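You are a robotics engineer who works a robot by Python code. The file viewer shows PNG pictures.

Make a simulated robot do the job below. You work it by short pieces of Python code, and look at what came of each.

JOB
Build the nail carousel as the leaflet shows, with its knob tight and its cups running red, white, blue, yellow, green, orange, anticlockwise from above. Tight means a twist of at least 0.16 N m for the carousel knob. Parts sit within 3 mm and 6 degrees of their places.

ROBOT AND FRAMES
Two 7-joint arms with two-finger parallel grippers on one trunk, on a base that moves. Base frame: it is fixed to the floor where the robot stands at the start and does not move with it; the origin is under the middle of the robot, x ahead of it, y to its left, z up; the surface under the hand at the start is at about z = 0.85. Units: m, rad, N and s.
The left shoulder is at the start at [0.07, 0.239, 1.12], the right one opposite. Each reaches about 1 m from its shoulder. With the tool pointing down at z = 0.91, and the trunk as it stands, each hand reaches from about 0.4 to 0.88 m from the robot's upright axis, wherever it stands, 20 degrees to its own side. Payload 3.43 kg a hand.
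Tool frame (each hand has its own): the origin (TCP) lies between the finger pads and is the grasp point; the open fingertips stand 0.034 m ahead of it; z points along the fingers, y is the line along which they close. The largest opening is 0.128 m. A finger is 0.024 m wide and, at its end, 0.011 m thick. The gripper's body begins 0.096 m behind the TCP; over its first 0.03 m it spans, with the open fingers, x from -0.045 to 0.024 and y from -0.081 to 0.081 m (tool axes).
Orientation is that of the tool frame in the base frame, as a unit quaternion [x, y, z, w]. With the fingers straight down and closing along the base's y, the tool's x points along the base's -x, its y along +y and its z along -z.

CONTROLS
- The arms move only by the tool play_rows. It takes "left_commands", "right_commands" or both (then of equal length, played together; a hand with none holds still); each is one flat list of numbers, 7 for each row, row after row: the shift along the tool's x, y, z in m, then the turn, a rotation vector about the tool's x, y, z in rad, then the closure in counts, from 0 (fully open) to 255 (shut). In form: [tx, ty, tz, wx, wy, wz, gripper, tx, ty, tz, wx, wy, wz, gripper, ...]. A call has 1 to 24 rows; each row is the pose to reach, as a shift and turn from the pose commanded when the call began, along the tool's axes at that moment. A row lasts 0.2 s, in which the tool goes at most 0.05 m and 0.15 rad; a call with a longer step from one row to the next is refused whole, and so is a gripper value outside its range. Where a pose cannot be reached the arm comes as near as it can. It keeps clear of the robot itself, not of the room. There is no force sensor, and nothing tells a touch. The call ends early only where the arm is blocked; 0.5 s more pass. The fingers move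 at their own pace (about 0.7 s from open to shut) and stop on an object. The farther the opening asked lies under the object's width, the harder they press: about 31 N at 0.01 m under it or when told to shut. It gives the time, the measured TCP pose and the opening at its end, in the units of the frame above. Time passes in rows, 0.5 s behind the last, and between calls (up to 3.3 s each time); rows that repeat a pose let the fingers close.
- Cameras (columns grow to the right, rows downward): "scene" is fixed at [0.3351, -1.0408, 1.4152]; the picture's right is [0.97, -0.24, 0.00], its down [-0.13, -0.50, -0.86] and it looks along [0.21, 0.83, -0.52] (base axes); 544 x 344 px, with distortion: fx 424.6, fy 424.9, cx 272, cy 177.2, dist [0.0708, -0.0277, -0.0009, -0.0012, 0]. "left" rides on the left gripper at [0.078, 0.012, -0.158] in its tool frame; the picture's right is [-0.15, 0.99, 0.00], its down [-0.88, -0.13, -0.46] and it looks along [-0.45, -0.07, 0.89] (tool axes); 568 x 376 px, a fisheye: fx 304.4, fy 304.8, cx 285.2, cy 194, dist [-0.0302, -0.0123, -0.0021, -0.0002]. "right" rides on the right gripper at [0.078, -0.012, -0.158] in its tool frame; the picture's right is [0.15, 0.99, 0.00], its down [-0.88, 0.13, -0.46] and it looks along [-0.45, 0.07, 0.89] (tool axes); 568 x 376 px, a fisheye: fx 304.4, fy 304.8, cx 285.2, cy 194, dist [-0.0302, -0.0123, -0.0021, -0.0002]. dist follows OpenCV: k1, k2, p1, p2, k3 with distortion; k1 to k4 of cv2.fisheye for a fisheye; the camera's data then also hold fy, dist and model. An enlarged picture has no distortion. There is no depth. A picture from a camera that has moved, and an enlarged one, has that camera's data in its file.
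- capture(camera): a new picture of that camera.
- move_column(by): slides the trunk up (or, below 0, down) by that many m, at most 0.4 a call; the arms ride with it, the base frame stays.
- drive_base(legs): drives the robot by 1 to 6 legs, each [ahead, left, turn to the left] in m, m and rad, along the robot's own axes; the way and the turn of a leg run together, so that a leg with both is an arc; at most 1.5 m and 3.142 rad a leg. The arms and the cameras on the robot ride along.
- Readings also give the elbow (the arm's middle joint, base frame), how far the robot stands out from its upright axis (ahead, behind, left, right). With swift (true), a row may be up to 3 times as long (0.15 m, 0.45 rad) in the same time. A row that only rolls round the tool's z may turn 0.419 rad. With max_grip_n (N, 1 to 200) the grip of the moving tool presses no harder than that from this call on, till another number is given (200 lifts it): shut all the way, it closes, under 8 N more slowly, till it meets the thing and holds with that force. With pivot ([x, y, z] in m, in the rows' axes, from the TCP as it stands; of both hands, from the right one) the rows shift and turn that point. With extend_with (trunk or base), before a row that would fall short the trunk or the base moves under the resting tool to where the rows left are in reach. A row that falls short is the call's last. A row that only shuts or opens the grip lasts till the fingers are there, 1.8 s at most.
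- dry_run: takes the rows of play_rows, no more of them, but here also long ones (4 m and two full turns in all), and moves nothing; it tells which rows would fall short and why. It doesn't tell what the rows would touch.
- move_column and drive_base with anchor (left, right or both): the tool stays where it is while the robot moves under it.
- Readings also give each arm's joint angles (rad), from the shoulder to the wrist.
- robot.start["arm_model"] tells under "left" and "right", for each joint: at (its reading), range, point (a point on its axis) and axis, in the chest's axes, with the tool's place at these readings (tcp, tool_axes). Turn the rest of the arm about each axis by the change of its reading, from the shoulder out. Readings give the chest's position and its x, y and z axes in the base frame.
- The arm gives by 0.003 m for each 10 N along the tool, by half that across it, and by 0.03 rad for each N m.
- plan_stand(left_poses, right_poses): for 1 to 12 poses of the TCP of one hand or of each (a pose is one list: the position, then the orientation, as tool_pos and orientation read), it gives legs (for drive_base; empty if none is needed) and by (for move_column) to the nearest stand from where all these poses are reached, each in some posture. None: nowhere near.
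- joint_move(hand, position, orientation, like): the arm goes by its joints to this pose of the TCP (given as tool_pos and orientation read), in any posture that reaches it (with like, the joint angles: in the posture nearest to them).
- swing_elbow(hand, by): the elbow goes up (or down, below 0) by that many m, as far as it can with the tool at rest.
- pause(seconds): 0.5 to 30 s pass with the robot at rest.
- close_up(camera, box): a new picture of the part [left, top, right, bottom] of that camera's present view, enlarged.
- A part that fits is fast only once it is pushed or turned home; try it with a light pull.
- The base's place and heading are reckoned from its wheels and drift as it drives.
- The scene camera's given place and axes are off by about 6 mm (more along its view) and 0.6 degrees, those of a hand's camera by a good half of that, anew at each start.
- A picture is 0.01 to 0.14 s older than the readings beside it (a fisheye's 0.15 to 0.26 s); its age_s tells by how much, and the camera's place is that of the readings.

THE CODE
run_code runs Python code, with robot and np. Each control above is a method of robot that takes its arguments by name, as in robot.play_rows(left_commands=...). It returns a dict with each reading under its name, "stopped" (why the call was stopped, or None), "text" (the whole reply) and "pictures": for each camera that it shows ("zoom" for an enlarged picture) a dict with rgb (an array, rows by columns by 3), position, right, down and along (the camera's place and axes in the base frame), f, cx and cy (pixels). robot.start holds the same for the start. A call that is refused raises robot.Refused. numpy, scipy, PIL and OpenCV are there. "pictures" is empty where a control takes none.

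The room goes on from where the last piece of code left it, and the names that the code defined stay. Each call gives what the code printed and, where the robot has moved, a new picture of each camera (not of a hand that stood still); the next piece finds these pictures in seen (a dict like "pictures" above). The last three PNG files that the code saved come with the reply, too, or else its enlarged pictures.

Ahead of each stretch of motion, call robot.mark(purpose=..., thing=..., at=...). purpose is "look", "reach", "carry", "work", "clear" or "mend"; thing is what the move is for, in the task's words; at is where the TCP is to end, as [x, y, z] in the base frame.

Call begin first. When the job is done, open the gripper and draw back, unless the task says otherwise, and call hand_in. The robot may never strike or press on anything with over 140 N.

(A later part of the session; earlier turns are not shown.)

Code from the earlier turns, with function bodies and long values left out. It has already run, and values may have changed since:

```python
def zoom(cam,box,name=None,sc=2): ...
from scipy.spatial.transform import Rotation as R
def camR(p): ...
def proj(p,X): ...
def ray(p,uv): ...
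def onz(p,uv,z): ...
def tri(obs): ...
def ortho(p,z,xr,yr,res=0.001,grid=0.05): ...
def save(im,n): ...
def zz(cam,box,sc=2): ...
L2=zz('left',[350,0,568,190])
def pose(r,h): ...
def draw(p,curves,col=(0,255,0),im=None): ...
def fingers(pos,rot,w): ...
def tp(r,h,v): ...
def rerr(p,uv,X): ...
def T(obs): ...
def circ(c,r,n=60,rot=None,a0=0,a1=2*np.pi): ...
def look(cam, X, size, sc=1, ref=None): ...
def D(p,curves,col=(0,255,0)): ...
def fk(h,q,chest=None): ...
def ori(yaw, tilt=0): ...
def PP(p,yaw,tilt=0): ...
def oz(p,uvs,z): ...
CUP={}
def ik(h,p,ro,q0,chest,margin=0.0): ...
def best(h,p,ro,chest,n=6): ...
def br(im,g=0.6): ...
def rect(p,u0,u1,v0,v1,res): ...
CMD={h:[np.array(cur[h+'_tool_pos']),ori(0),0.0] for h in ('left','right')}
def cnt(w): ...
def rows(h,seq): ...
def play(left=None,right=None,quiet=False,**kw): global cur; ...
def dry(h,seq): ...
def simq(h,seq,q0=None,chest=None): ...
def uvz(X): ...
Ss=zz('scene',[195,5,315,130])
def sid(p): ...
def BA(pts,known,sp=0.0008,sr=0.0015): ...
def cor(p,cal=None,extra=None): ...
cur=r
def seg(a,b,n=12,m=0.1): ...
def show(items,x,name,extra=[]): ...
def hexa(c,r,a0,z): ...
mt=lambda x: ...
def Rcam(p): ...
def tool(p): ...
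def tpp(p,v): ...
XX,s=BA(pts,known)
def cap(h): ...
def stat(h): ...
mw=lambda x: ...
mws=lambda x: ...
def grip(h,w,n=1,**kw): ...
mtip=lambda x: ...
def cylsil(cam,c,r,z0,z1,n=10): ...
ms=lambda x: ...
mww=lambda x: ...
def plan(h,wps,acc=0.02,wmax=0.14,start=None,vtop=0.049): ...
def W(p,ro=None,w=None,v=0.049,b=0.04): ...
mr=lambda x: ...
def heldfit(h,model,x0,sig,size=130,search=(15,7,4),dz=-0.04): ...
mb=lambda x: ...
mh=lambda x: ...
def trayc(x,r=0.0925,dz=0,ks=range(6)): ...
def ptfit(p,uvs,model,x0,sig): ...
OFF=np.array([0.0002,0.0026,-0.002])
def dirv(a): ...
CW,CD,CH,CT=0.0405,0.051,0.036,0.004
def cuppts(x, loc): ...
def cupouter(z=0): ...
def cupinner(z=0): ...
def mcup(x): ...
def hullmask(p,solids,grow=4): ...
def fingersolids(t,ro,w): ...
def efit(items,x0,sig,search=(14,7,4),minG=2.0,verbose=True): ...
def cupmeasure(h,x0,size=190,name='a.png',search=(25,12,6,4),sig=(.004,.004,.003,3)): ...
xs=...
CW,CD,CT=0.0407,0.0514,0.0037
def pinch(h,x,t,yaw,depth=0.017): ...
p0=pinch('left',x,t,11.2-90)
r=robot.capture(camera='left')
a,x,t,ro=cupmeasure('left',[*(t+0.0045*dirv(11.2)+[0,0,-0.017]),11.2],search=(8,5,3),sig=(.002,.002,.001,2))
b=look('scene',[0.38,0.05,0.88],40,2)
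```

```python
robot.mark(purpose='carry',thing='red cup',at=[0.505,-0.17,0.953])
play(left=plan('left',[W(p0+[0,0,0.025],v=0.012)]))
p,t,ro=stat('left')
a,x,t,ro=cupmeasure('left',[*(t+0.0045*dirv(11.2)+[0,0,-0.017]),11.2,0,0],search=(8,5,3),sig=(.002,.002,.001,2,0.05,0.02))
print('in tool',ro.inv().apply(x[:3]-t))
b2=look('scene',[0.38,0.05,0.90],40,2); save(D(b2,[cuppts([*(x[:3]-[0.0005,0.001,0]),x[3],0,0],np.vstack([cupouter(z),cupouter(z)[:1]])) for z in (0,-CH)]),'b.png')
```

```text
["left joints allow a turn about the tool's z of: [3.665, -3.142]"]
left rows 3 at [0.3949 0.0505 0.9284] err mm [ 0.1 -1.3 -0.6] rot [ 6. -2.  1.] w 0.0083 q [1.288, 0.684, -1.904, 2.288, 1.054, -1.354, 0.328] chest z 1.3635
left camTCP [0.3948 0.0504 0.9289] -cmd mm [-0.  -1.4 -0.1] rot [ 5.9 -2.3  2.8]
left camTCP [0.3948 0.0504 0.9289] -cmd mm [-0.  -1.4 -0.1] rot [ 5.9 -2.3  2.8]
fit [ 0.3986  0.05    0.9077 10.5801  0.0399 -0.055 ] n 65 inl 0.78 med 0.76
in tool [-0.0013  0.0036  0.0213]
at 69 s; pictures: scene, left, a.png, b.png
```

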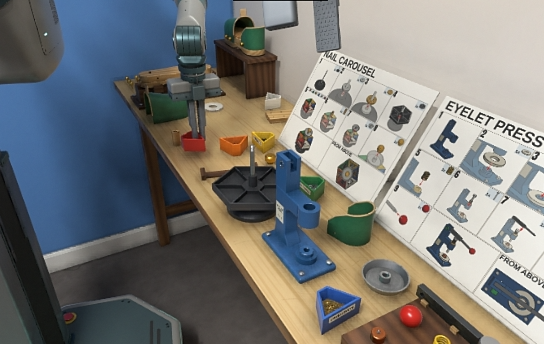

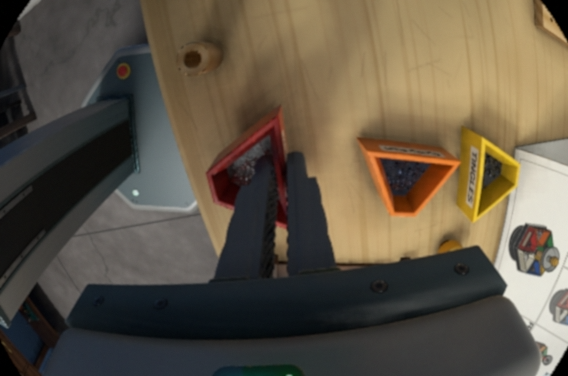

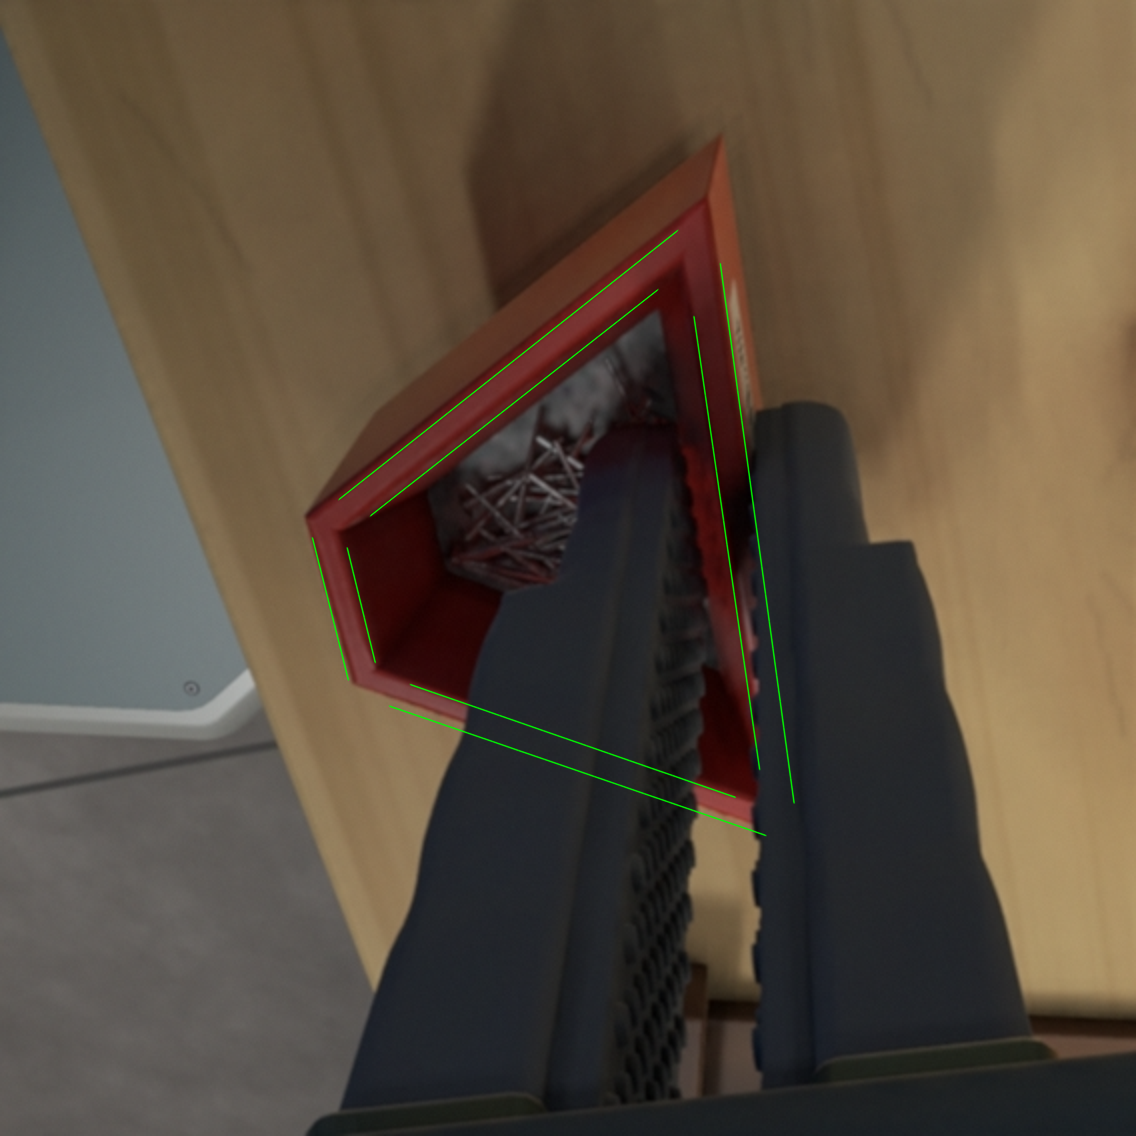

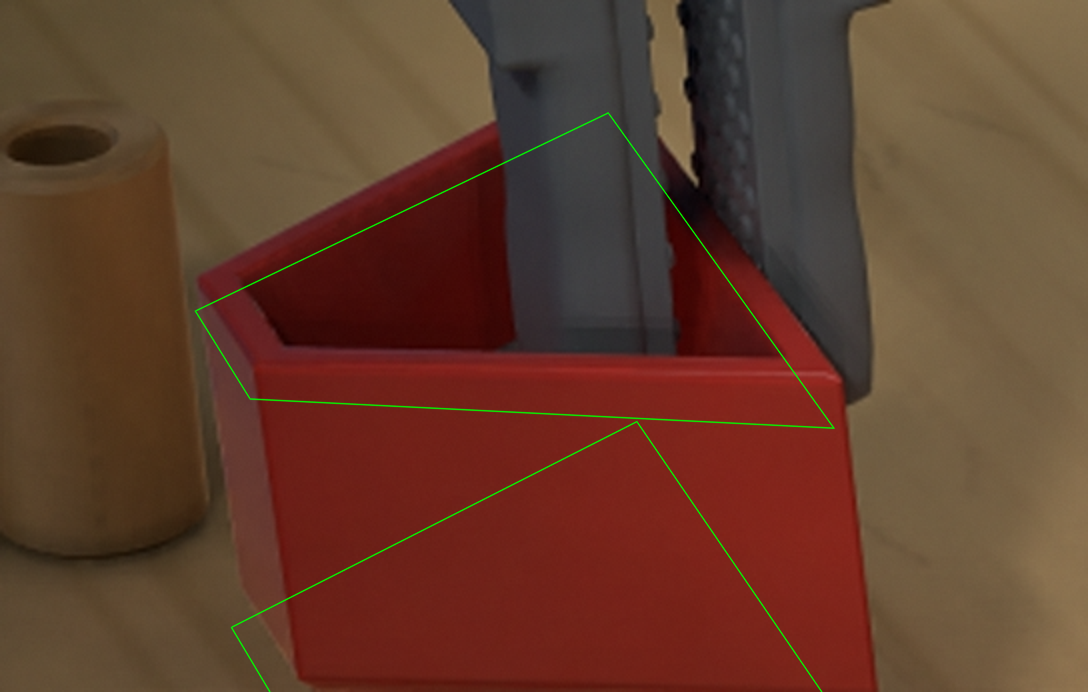

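```python
def cupsil(p,x0,crease=False):
    # choose the outline edges once, for the pose x0
    top=cupouter(0); bot=cupouter(-CH); C=cor(p)['position']; Tw=cuppts(x0,top); cen=Tw.mean(0)
    vis=[]
    for i in range(4):
        a_,b_=Tw[i],Tw[(i+1)%4]; n=np.cross(b_-a_,[0,0,1]); n*=np.sign(n@(a_-cen)); vis.append(n@(C-a_)>0)
    E=[]
    for i in range(4):
        j=(i+1)%4; n=int(np.linalg.norm(top[i]-top[j])/0.003)
        E.append((bot[i],bot[j],n) if vis[i] else (top[i],top[j],n))
        if vis[i]!=vis[j]: E.append((top[j],bot[j],8))
    return lambda x:[seg(*cuppts(x,[e[0],e[1]]),e[2],0.06) for e in E]
def cupwire(x): return [cuppts(x,np.vstack([cupouter(z),cupouter(z)[:1]])) for z in (0,-CH)]
def cupmeasure(h,x0,size=190,name='a.png',search=(25,12,6,4),sig=(.004,.004,.002,3),centre=None):
    p,t,ro=stat(h)
    a=look(h,cuppts(x0,[-0.02,0,0]) if centre is None else centre,size,2); a['mask']=hullmask(a,fingersolids(t,ro,cur[h+'_grip_width']))
    m=cupsil(a,x0); x=efit([(a,m)],x0,sig,search,minG=1.0); save(D(a,m(x)),name)
    return a,x,t,ro
a,x,t,ro=cupmeasure('left',[*(t+0.0043*dirv(11.2)+[0,0,-0.0175]),11.2,0,0],search=(10,6,4),sig=(.002,.002,.001,2,0.015,0.01))
print('in tool',ro.inv().apply(x[:3]-t))
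```

```text
left camTCP [0.3948 0.0504 0.9289] -cmd mm [-0.  -1.4 -0.1] rot [ 5.9 -2.3  2.8]
fit [ 0.3984  0.0517  0.9103 11.2728 -0.0076 -0.0103] n 46 inl 0.96 med 0.32
in tool [0.0005 0.0037 0.0186]
at 69 s; pictures: a.png
```

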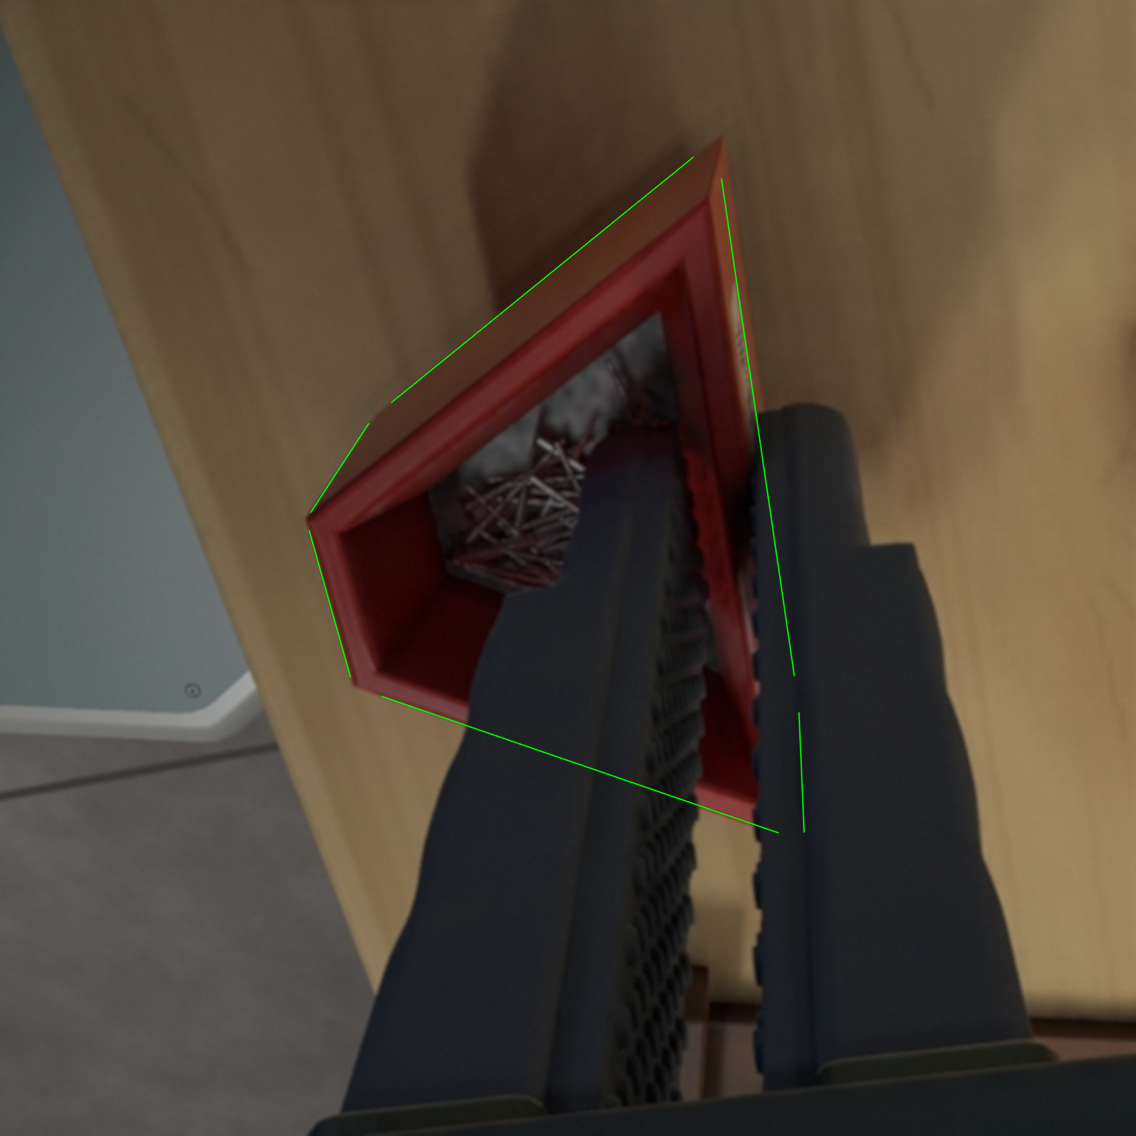

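```python
AX={'left':np.array([0.4888,-0.2398,0])}
TRAYA=47.07; RW=0.0751
def slotpose(h,ph,yaw,intool,z):
    r_=ori(yaw); v=r_.apply([intool[0],intool[1],0]); p=AX[h]+RW*dirv(ph)-v; p[2]=z; return p
it=ro.inv().apply(x[:3]-t)
tg=slotpose('left',77.07,77.07-90,it,0.973); print(tg)
sq=plan('left',[W([p0[0],p0[1],0.995],ori(-75),b=0.04),W(tg+[0,0.01,0.03],ori(-12.93),b=0.025),W(tg,v=0.012)]); print(len(sq))
play(left=sq)
def traymodel(x):
    out=[]
    o=trayc([*x[:4],0,0],0.0925,0,range(7)); i_=trayc([*x[:4],0,0],0.088,0,range(7))
    for k in range(6): out+=[seg(o[k],o[k+1],20,0.05)]
    return out
def traysil(p,x0):
    C=cor(p)['position']; o=trayc([*x0[:4],0,0],0.0925,0,range(7)); dzs=[]
    for k in range(6):
        n=(o[k]+o[k+1])/2-np.array(x0[:3]); dzs.append(-0.016 if n@(C-o[k])>0 else 0)
    def m(x): 
        xx=[*x[:4],*(x[4:6] if len(x)>4 else (0,0))]
        return [seg(*trayc(xx,0.0925,dzs[k],(k,k+1)),24,0.04) for k in range(6)]
    return m
def traywire(x):
    xx=[*x[:4],*(x[4:6] if len(x)>4 else (0,0))]
    out=[trayc(xx,0.0925,0,range(7)),trayc(xx,0.088,0,range(7)),trayc(xx,0.026,-0.004,range(7))]
    for k in range(6): out.append(np.array([trayc(xx,0.026,-0.003,[k])[0],trayc(xx,0.088,-0.003,[k])[0]]))
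    return out
p,t,ro=stat('left')
x0=[*(t+ro.apply(it)),77.07,-0.0076,0]
a,xc,t,ro=cupmeasure('left',x0,size=300,search=(8,5,3),sig=(.002,.002,.001,2,0.015,0.01),centre=[0.49,-0.215,0.92])
print('in tool',ro.inv().apply(xc[:3]-t))
a['mask']|=hullmask(a,[np.vstack(cupwire(xc))])
xt0=[0.4893,-0.2410,0.9135,47.07]
mt=traysil(a,xt0); xt=efit([(a,mt)],xt0,[.003,.003,.001,2],(12,6,4),minG=1.0)
save(draw(cor(a),traywire(xt),(255,255,0),D(a,cupsil(a,xc)(xc))),'a.png')
def slotdelta(xc,xt,k):
    ph=xt[3]+30+60*k; want=np.array(xt[:3])+RW*dirv(ph); have=cuppts(xc,[0,0,-CH])
    d=want-have; da=(ph-xc[3]+180)%360-180
    print('shift mm',(d[:2]*1e3).round(2),'radial',round(d@dirv(ph)*1e3,2),'tang',round(d@dirv(ph+90)*1e3,2),'turn',round(da,2),'bottom over rim',round((have[2]-xt[2])*1e3,1)); return d,da
d,da=slotdelta(xc,xt,0)
b=look('scene',[0.495,-0.2,0.93],85,2); save(b['rgb'],'b.png')
```

```text
[ 0.5052 -0.1703  0.973 ]
14
["left joints allow a turn about the tool's z of: [4.363, -1.92]"]
left rows 14 at [ 0.507  -0.1717  0.971 ] err mm [ 1.8 -1.4 -2. ] rot [-0. -2. -5.] w 0.0083 q [1.293, 0.161, -1.653, 1.744, 1.274, -1.496, 1.375] chest z 1.3645
left camTCP [ 0.5063 -0.172   0.9719] -cmd mm [ 1.1 -1.6 -1.1] rot [ 2.4 -2.2 -3.3]
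left camTCP [ 0.5063 -0.172   0.9719] -cmd mm [ 1.1 -1.6 -1.1] rot [ 2.4 -2.2 -3.3]
fit [ 0.5055 -0.1672  0.957  76.7044 -0.0252 -0.009 ] n 47 inl 1.0 med 0.06
in tool [0.0019 0.0044 0.0149]
fit [ 0.4898 -0.2413  0.9113 46.9621] n 105 inl 0.87 med 0.3
shift mm [ 0.69 -1.76] radial -1.56 tang -1.07 turn 0.26 bottom over rim 9.7
at 72 s; pictures: scene, left, a.png, b.png
```

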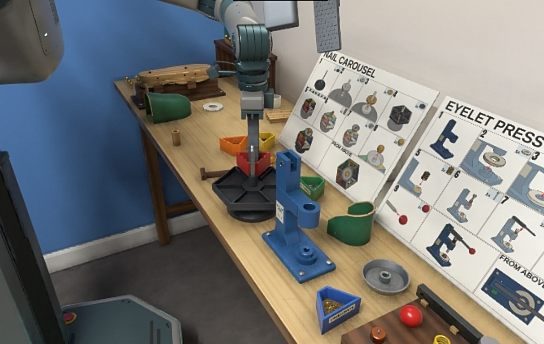

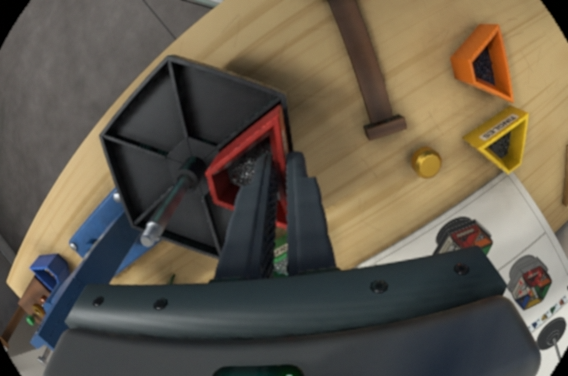

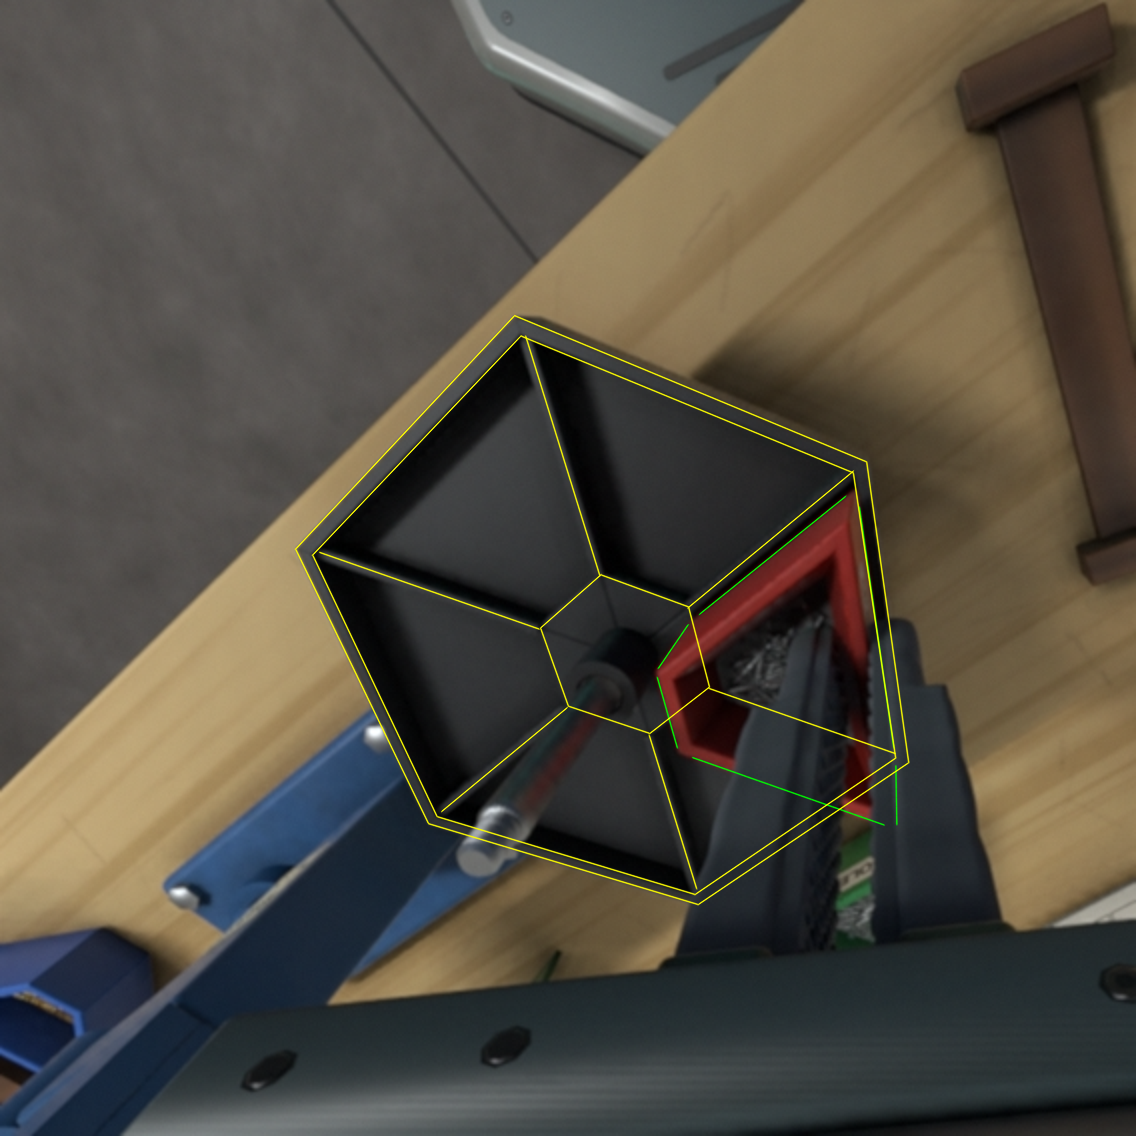

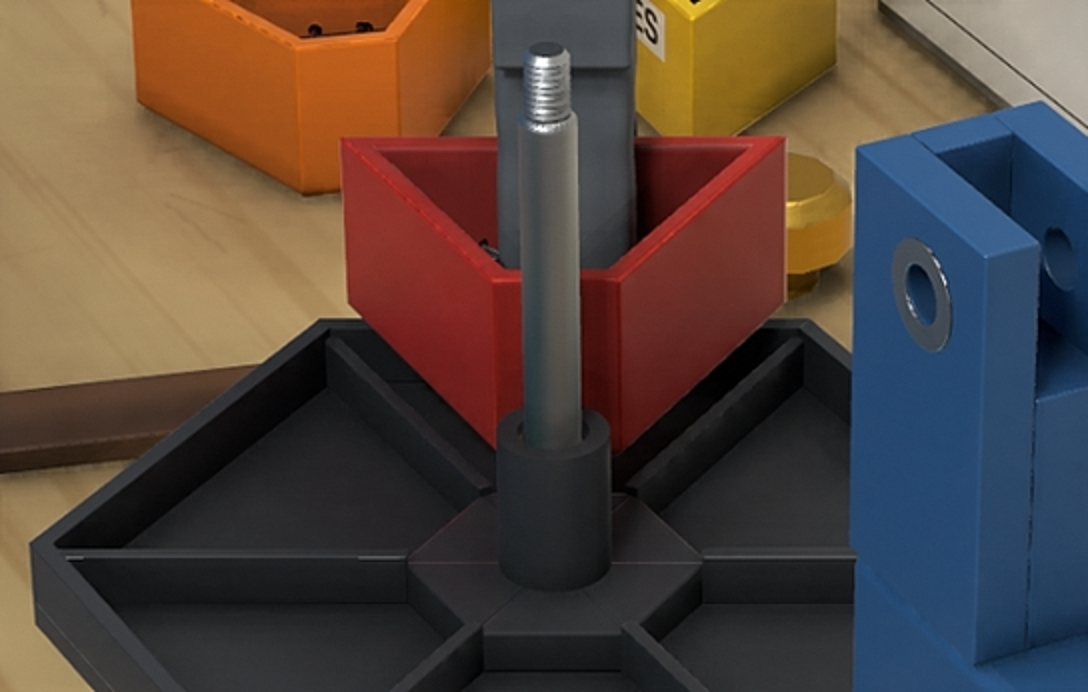

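```python
SPW=np.array([0.4881,-0.2426,0.0])
PRESS=[np.array([[x_,y_,z_] for x_,y_ in((0.510,-0.363),(0.5197,-0.399),(0.5497,-0.392),(0.5402,-0.3554)) for z_ in(0.86,1.0525)]),
       np.array([[x_,y_,z_] for x_,y_ in((0.510,-0.363),(0.535,-0.475),(0.574,-0.465),(0.5402,-0.3554)) for z_ in(0.86,0.985)])]
SPIN=[np.vstack([circ([*SPW[:2],z_],0.0055,12) for z_ in(0.92,1.012)]),np.vstack([circ([*SPW[:2],z_],0.0105,12) for z_ in(0.91,0.938)])]
PLACED={}
def placedsolids(ang): return [np.vstack(cupwire([*(SPW+RW*dirv(ang+30+60*k)+[0,0,0.9385]),ang+30+60*k])) for k in PLACED.values()]
def joint(h,k,it,dyaw=0,tilt=-0.012,search=(9,5,3),pics=None):
    global TRAYA
    p,t,ro=stat(h); ph=TRAYA+30+60*k
    hoff=np.array(HOFF[h])
    if pics is None:
        a=look(h,SPW+0.03*dirv(ph)+[0,0,0.92],290,2); b=look('scene',SPW+0.03*dirv(ph)+[0,0,0.925],115,2)
    else: a,b=pics
    c0=np.array([*(t+ro.apply(it)-hoff),ph+dyaw,tilt,0]); t0=np.array([*SPW[:2],0.9143,TRAYA])
    sh=lambda v,o:np.r_[np.array(v[:3])+o,v[3:]]
    fs=fingersolids(t,ro,cur[h+'_grip_width']); others=PRESS[:1]+SPIN+placedsolids(TRAYA)
    def occl(p,sol,o,target):
        C=cor(p)['position']; return [s_+o for s_ in sol if np.linalg.norm((s_+o).mean(0)[:2]-C[:2])<np.linalg.norm(target[:2]+o[:2]-C[:2])]
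    cc=cuppts(c0,[-0.02,0,0])
    ac=dict(a,mask=hullmask(a,fs)); at=dict(a,mask=hullmask(a,fs+[s_+hoff for s_ in others]+[np.vstack(cupwire(c0))+hoff],8))
    fsw=[s_-hoff for s_ in fs]
    bc=dict(b,mask=hullmask(b,fsw+PRESS+occl(b,SPIN+placedsolids(TRAYA),np.zeros(3),cc),6)); bt=dict(b,mask=hullmask(b,fsw+PRESS+SPIN+placedsolids(TRAYA)+[np.vstack(cupwire(c0))],8))
    m1=cupsil(a,sh(c0,hoff)); m2=traysil(a,sh(t0,hoff)); m3=cupsil(b,c0); m4=traysil(b,t0)
    items=[(ac,lambda x:m1(sh(x[:6],x[10:13]))),(at,lambda x:m2(sh(x[6:10],x[10:13]))),(bc,lambda x:m3(x[:6])),(bt,lambda x:m4(x[6:10]))]
    x=efit(items,np.r_[c0,t0,hoff],[.002,.002,.0015,1.5,.015,.008,.0005,.0003,.0005,2,.002,.002,.0015],search,minG=1.0)
    xc,xt,o=x[:6],x[6:10],x[10:13]
    print('in tool',ro.inv().apply(xc[:3]+o-t))
    save(draw(cor(a),[c_+o for c_ in traywire(xt)],(255,255,0),D(a,items[0][1](x))),'a.png')
    save(draw(cor(b),traywire(xt)[:1],(255,255,0),D(b,items[2][1](x))),'b.png')
    d,da=slotdelta(xc,xt,k)
    return d,da,xc,xt,o,(a,b)
HOFF={'left':[0.0015,0.0012,-0.0015],'right':[0.0015,0.0012,-0.0015]}
d,da,xc,xt,o,pp=joint('left',0,[0.0005,0.004,0.018])
```

```text
left camTCP [ 0.5063 -0.172   0.9719] -cmd mm [ 1.1 -1.6 -1.1] rot [ 2.4 -2.2 -3.3]
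fit [ 0.5049 -0.1718  0.9571 76.8781 -0.0266  0.0009  0.4876 -0.244   0.9154
 46.9572  0.0021  0.0026 -0.0043] n 247 inl 0.94 med 0.28
in tool [-0.      0.0028  0.0191]
shift mm [-0.52  0.01] radial -0.11 tang 0.51 turn 0.08 bottom over rim 5.8
at 72 s; pictures: a.png, b.png
```

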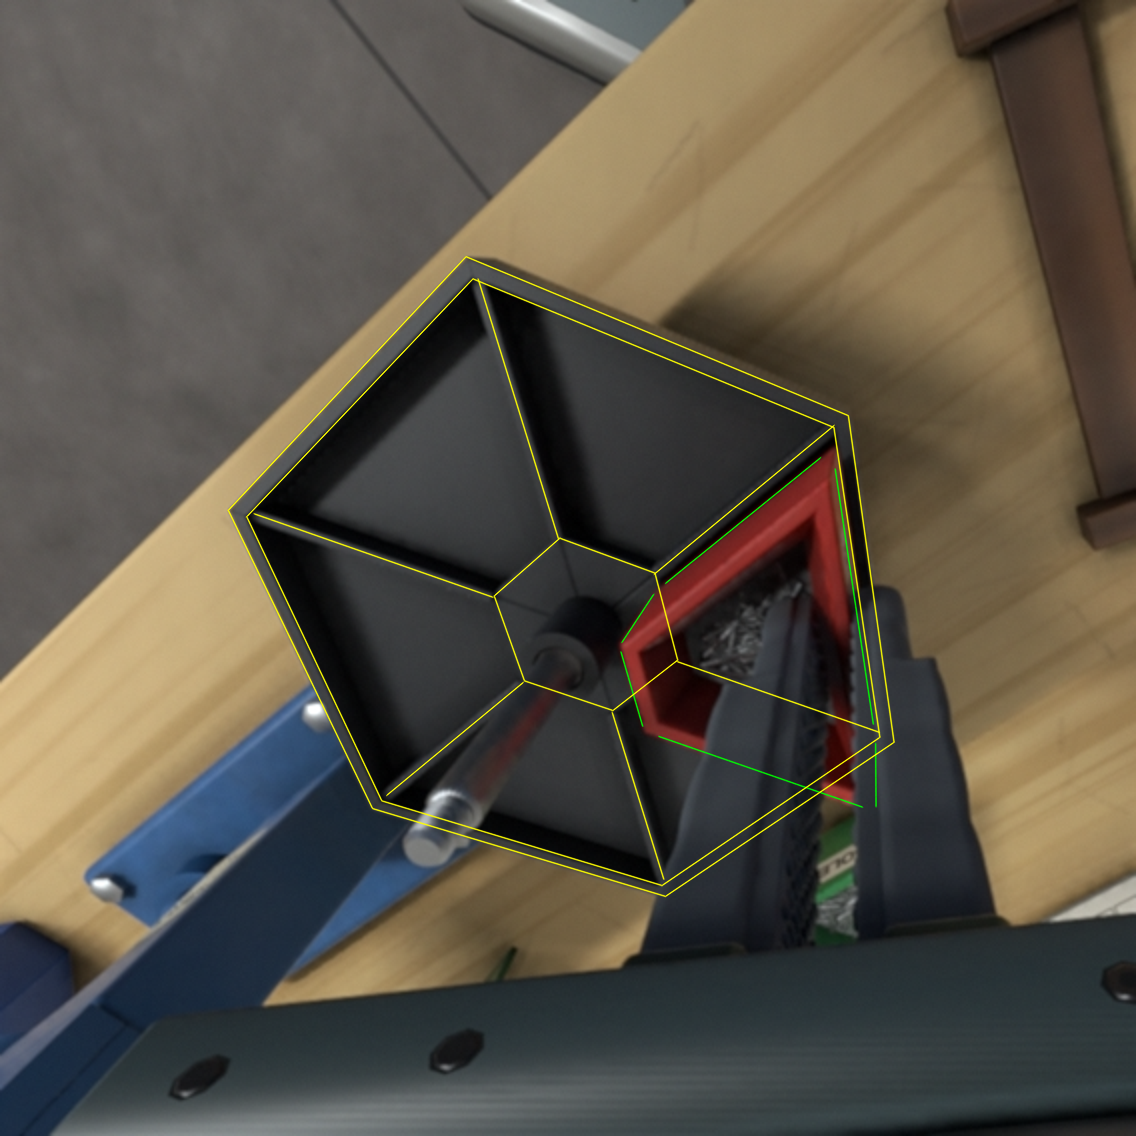

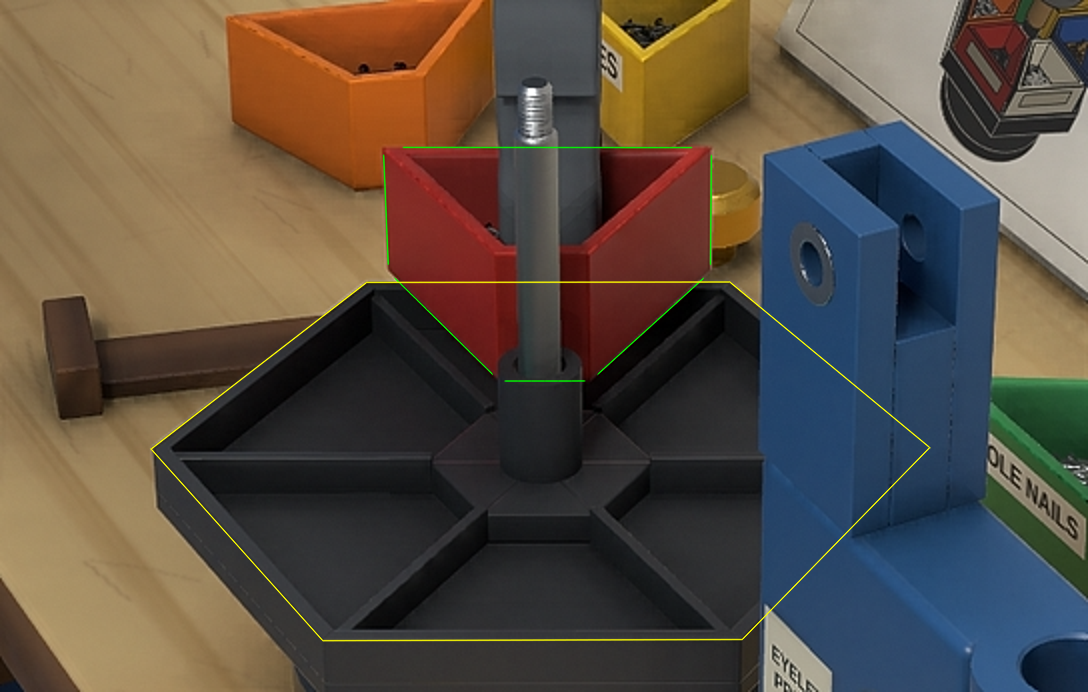

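```python
def lower(h,d,da,down):
    p0,r0,_=CMD[h]; r1=R.from_euler('z',da,degrees=True)*r0; p1=p0+[d[0],d[1],0]
    play(**{h:plan(h,[W(p1+[0,0,-0.002],r1,v=0.004,b=0.001),W(p1+[0,0,-down],v=0.005)])})
lower('left',d,da,0.0175)
d,da,xc,xt,o,pp=joint('left',0,[0.0,0.003,0.019],tilt=-0.01)
```

```text
["left joints allow a turn about the tool's z of: [4.363, -1.92]"]
left rows 4 at [ 0.5056 -0.1714  0.9576] err mm [ 0.9 -1.1  2.1] rot [-4. -2. -4.] w 0.0083 q [1.283, 0.161, -1.676, 1.731, 1.26, -1.464, 1.372] chest z 1.3631
left camTCP [ 0.505  -0.1712  0.9574] -cmd mm [ 0.4 -0.9  1.9] rot [-1.3 -2.2 -4.5]
fit [ 0.5048 -0.1688  0.941  76.8051 -0.0584 -0.0119  0.4879 -0.2405  0.9132
 46.9588  0.001   0.0003 -0.0006] n 241 inl 0.83 med 0.36
in tool [-0.      0.0029  0.017 ]
shift mm [-0.89 -0.52] radial -0.7 tang 0.75 turn 0.15 bottom over rim -8.1
at 73 s; pictures: scene, left, a.png, b.png
```

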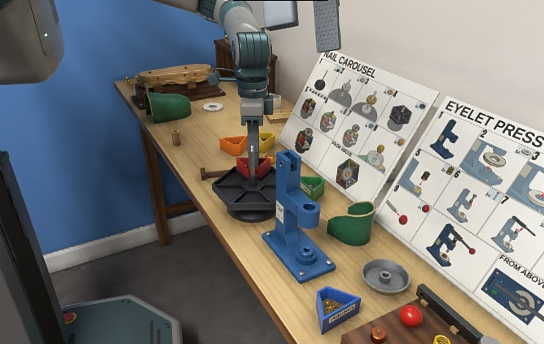

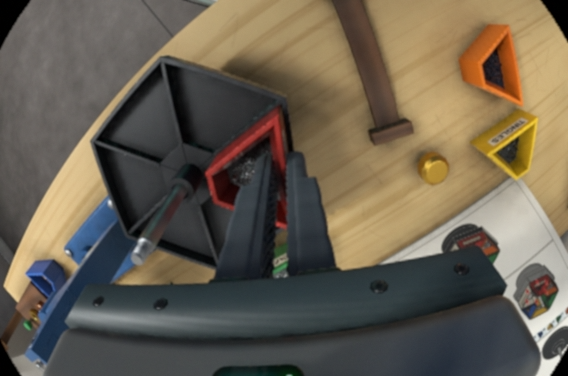

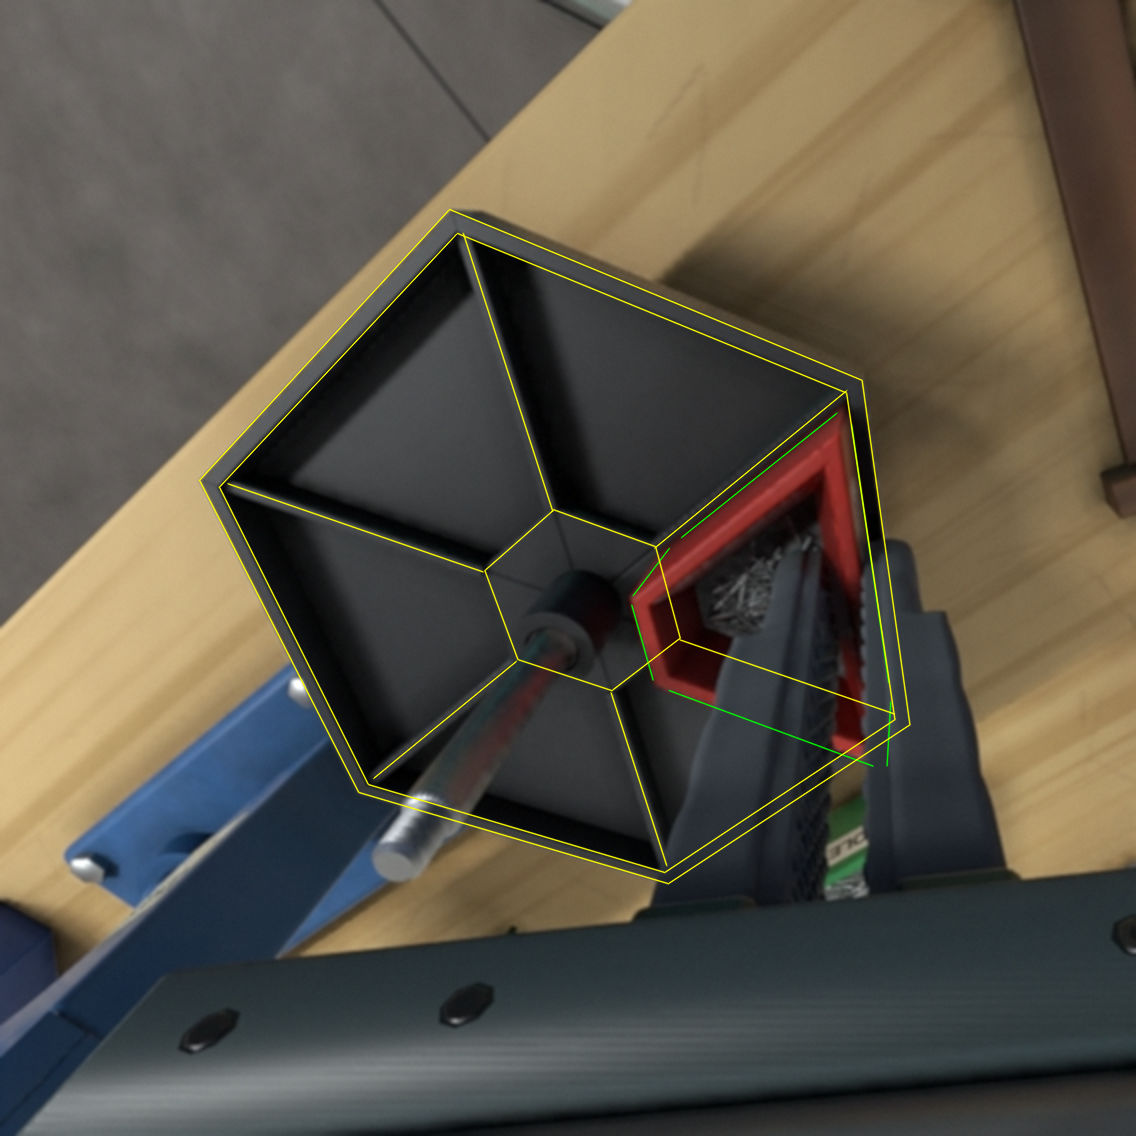

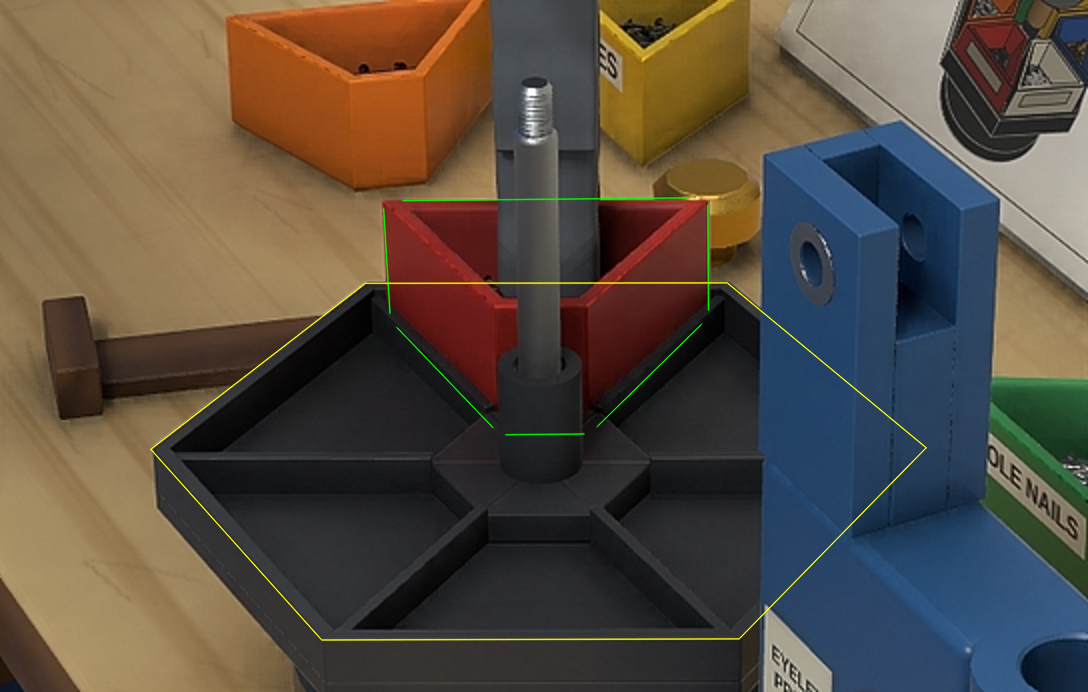

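```python
print('back edge',uvz(oz(L2,[(290,1101),(600,978)],0.851)),'stool foot',uvz(oz(L2,[(609,963),(624,790)],0.851)))
print('stool top',uvz(oz(Ss,[(503,306),(668,279)],1.003)))
def release(h,w=0.021,up=0.0015):
    p0,r0,_=CMD[h]; play(**{h:[(p0+[0,0,up],r0,cnt(w))]*3},quiet=True); print('open',cur[h+'_grip_width'])
robot.mark(purpose='clear',thing='red cup',at=[0.505,-0.17,1.02])
release('left')
def cuphover(k,h='left',ph=None):
    mw_,ph=CUP[k]; return mw_+OFF-0.0042*dirv(ph)+[0,0,0.034+0.015],ph
hv,ph=cuphover('white'); p0=CMD['left'][0]
sq=plan('left',[W([p0[0],p0[1],1.04],b=0.035),W(hv+[-0.02,-0.03,0.10],ori(ph-90),0.024,b=0.05),W(hv+[0,0,0.03],b=0.02),W(hv)]); dry('left',sq)
b=look('scene',[0.495,-0.2,0.93],85,2); save(b['rgb'],'b.png')
```

```text
back edge [[0.84   0.0487 0.851 ]
 [0.8276 0.2759 0.851 ]] stool foot [[0.8181 0.281  0.851 ]
 [0.7021 0.2788 0.851 ]]
stool top [[0.6897 0.2453 1.003 ]
 [0.8109 0.253  1.003 ]]
open 0.0213
left 17 every row is in reach
at 74 s; pictures: scene, left, b.png
```

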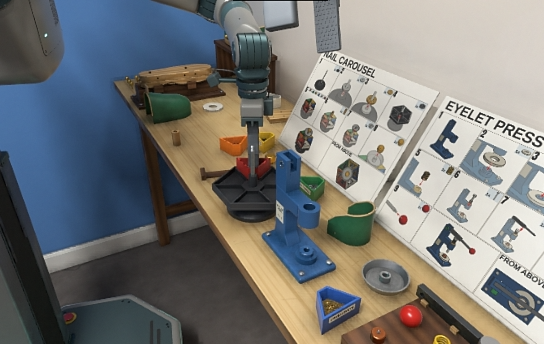

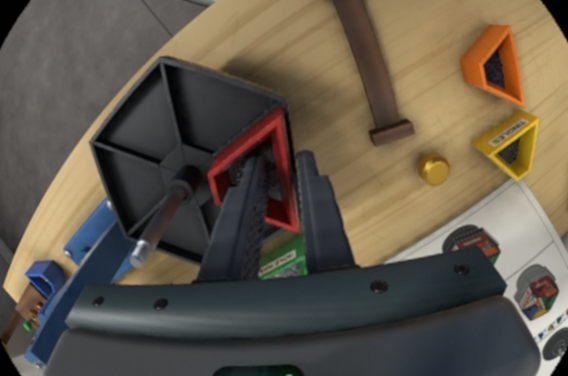

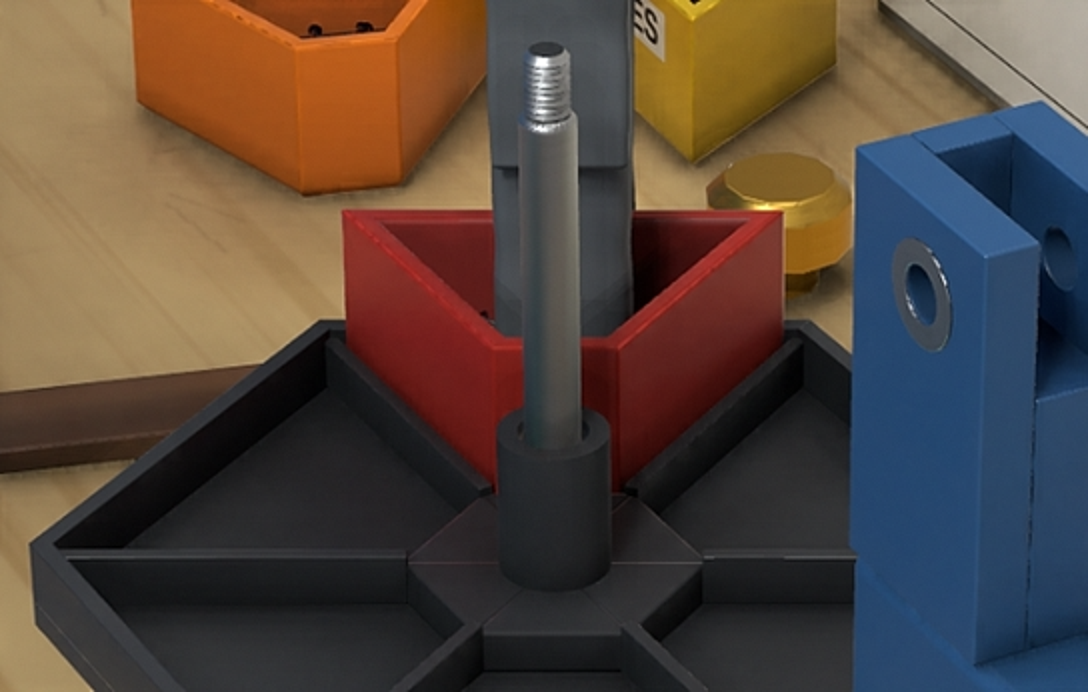

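```python
for o in ([(L2,(973,748)),(Ss,(503,306))],[(L2,(920,757)),(Ss,(503,324))],[(L2,(886,1020)),(Ss,(668,279))]):
    X,e=T(o); print(uvz(X),e)
a=look('left',[0.5,-0.19,0.93],200,2)
X=[T([(a,u1),(b,u2)]) for u1,u2 in ()]
p,t,ro=stat('left')
box=lambda xs,ys,zs:[t+ro.apply(np.array([[xs[0],ys[0],z],[xs[1],ys[0],z],[xs[1],ys[1],z],[xs[0],ys[1],z],[xs[0],ys[0],z]])) for z in zs]
g=look('scene',t+[0,0,0.14],130,2); t=t-np.array([0.0015,0.0012,-0.0015])
save(D(g,box((-0.024,0.024),(-0.065,0.065),(-0.096,-0.126))),'a.png')
w_=zz('left',[0,0,568,376]); t=t+np.array([0.0015,0.0012,-0.0015]); save(D(w_,box((0.0239,0.024),(-0.065,0.065),(-0.096,-0.126))),'b.png')
```

```text
[0.6995 0.2665 0.9965] [0.0001, 0.0001]
[0.6988 0.2638 0.9855] [0.0007, 0.0007]
[0.8176 0.266  0.999 ] [0.0005, 0.0005]
left camTCP [ 0.5055 -0.1718  0.9559] -cmd mm [ 0.8 -1.5 -1.1] rot [ 4.3 -1.8 -4.1]
at 74 s; pictures: a.png, b.png
```

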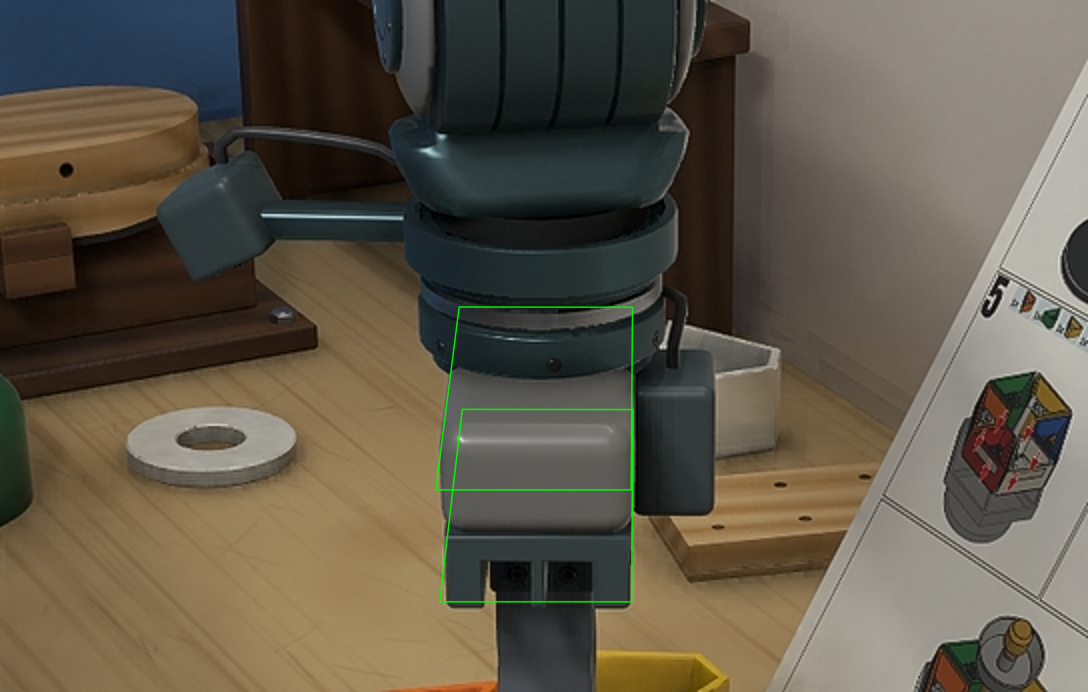

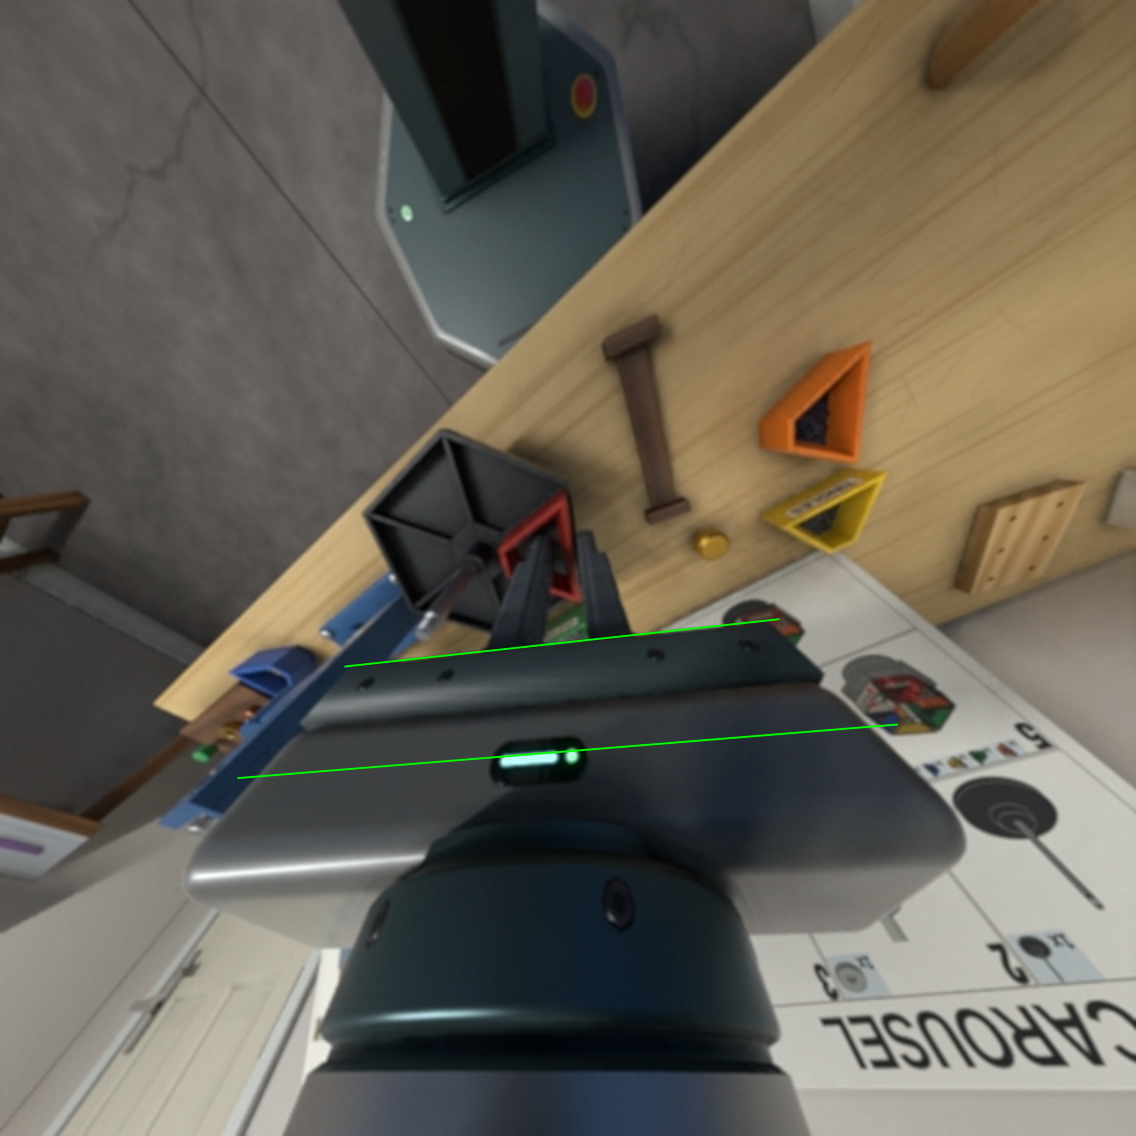

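```python
PLACED['red']=0; TRAYA=46.96
robot.mark(purpose='reach',thing='white cup',at=list(hv+[0,0,-0.032]))
play(left=sq)
mw_,ph=CUP['white']
a,x,t,ro=cupmeasure('left',[*(mw_+[0.0015,0.002,-0.002]),ph],search=(30,15,7,4),sig=(.004,.004,.0007,3))
print(x[:3]-t)
b=look('scene',[0.495,-0.2,0.93],85,2)
xr=ptfit(b,[(343,210),(784,212),(619,348),(497,349)],lambda x:cuppts(x,cupouter()[[1,0,3,2]]),[*(SPW+RW*dirv(77)+[0,0,0.9385]),77],[.002,.0005,.004,2]); print('red',xr)
save(D(b,cupwire(xr)[:1]),'b.png')
```

```text
["left joints allow a turn about the tool's z of: [4.538, -1.396]"]
left rows 17 at [0.6652 0.3669 0.9352] err mm [-0.4 -0.3  1.2] rot [ 4. -2. -3.] w 0.0233 q [1.222, 0.901, -1.497, 1.239, 1.424, -1.307, 1.571] chest z 1.3628
left camTCP [0.6659 0.3666 0.9353] -cmd mm [ 0.3 -0.6  1.3] rot [ 4.4  0.1 -0.9]
fit [  0.6634   0.3681   0.8874 160.1305] n 71 inl 0.92 med 0.29
[-0.0025  0.0015 -0.0479]
res [ 1.3  0.9 -0.6 -1.4  0.8  0.6 -1.5 -0.2]
red [ 0.5055 -0.1695  0.9404 76.9333]
at 79 s; pictures: scene, left, a.png, b.png
```

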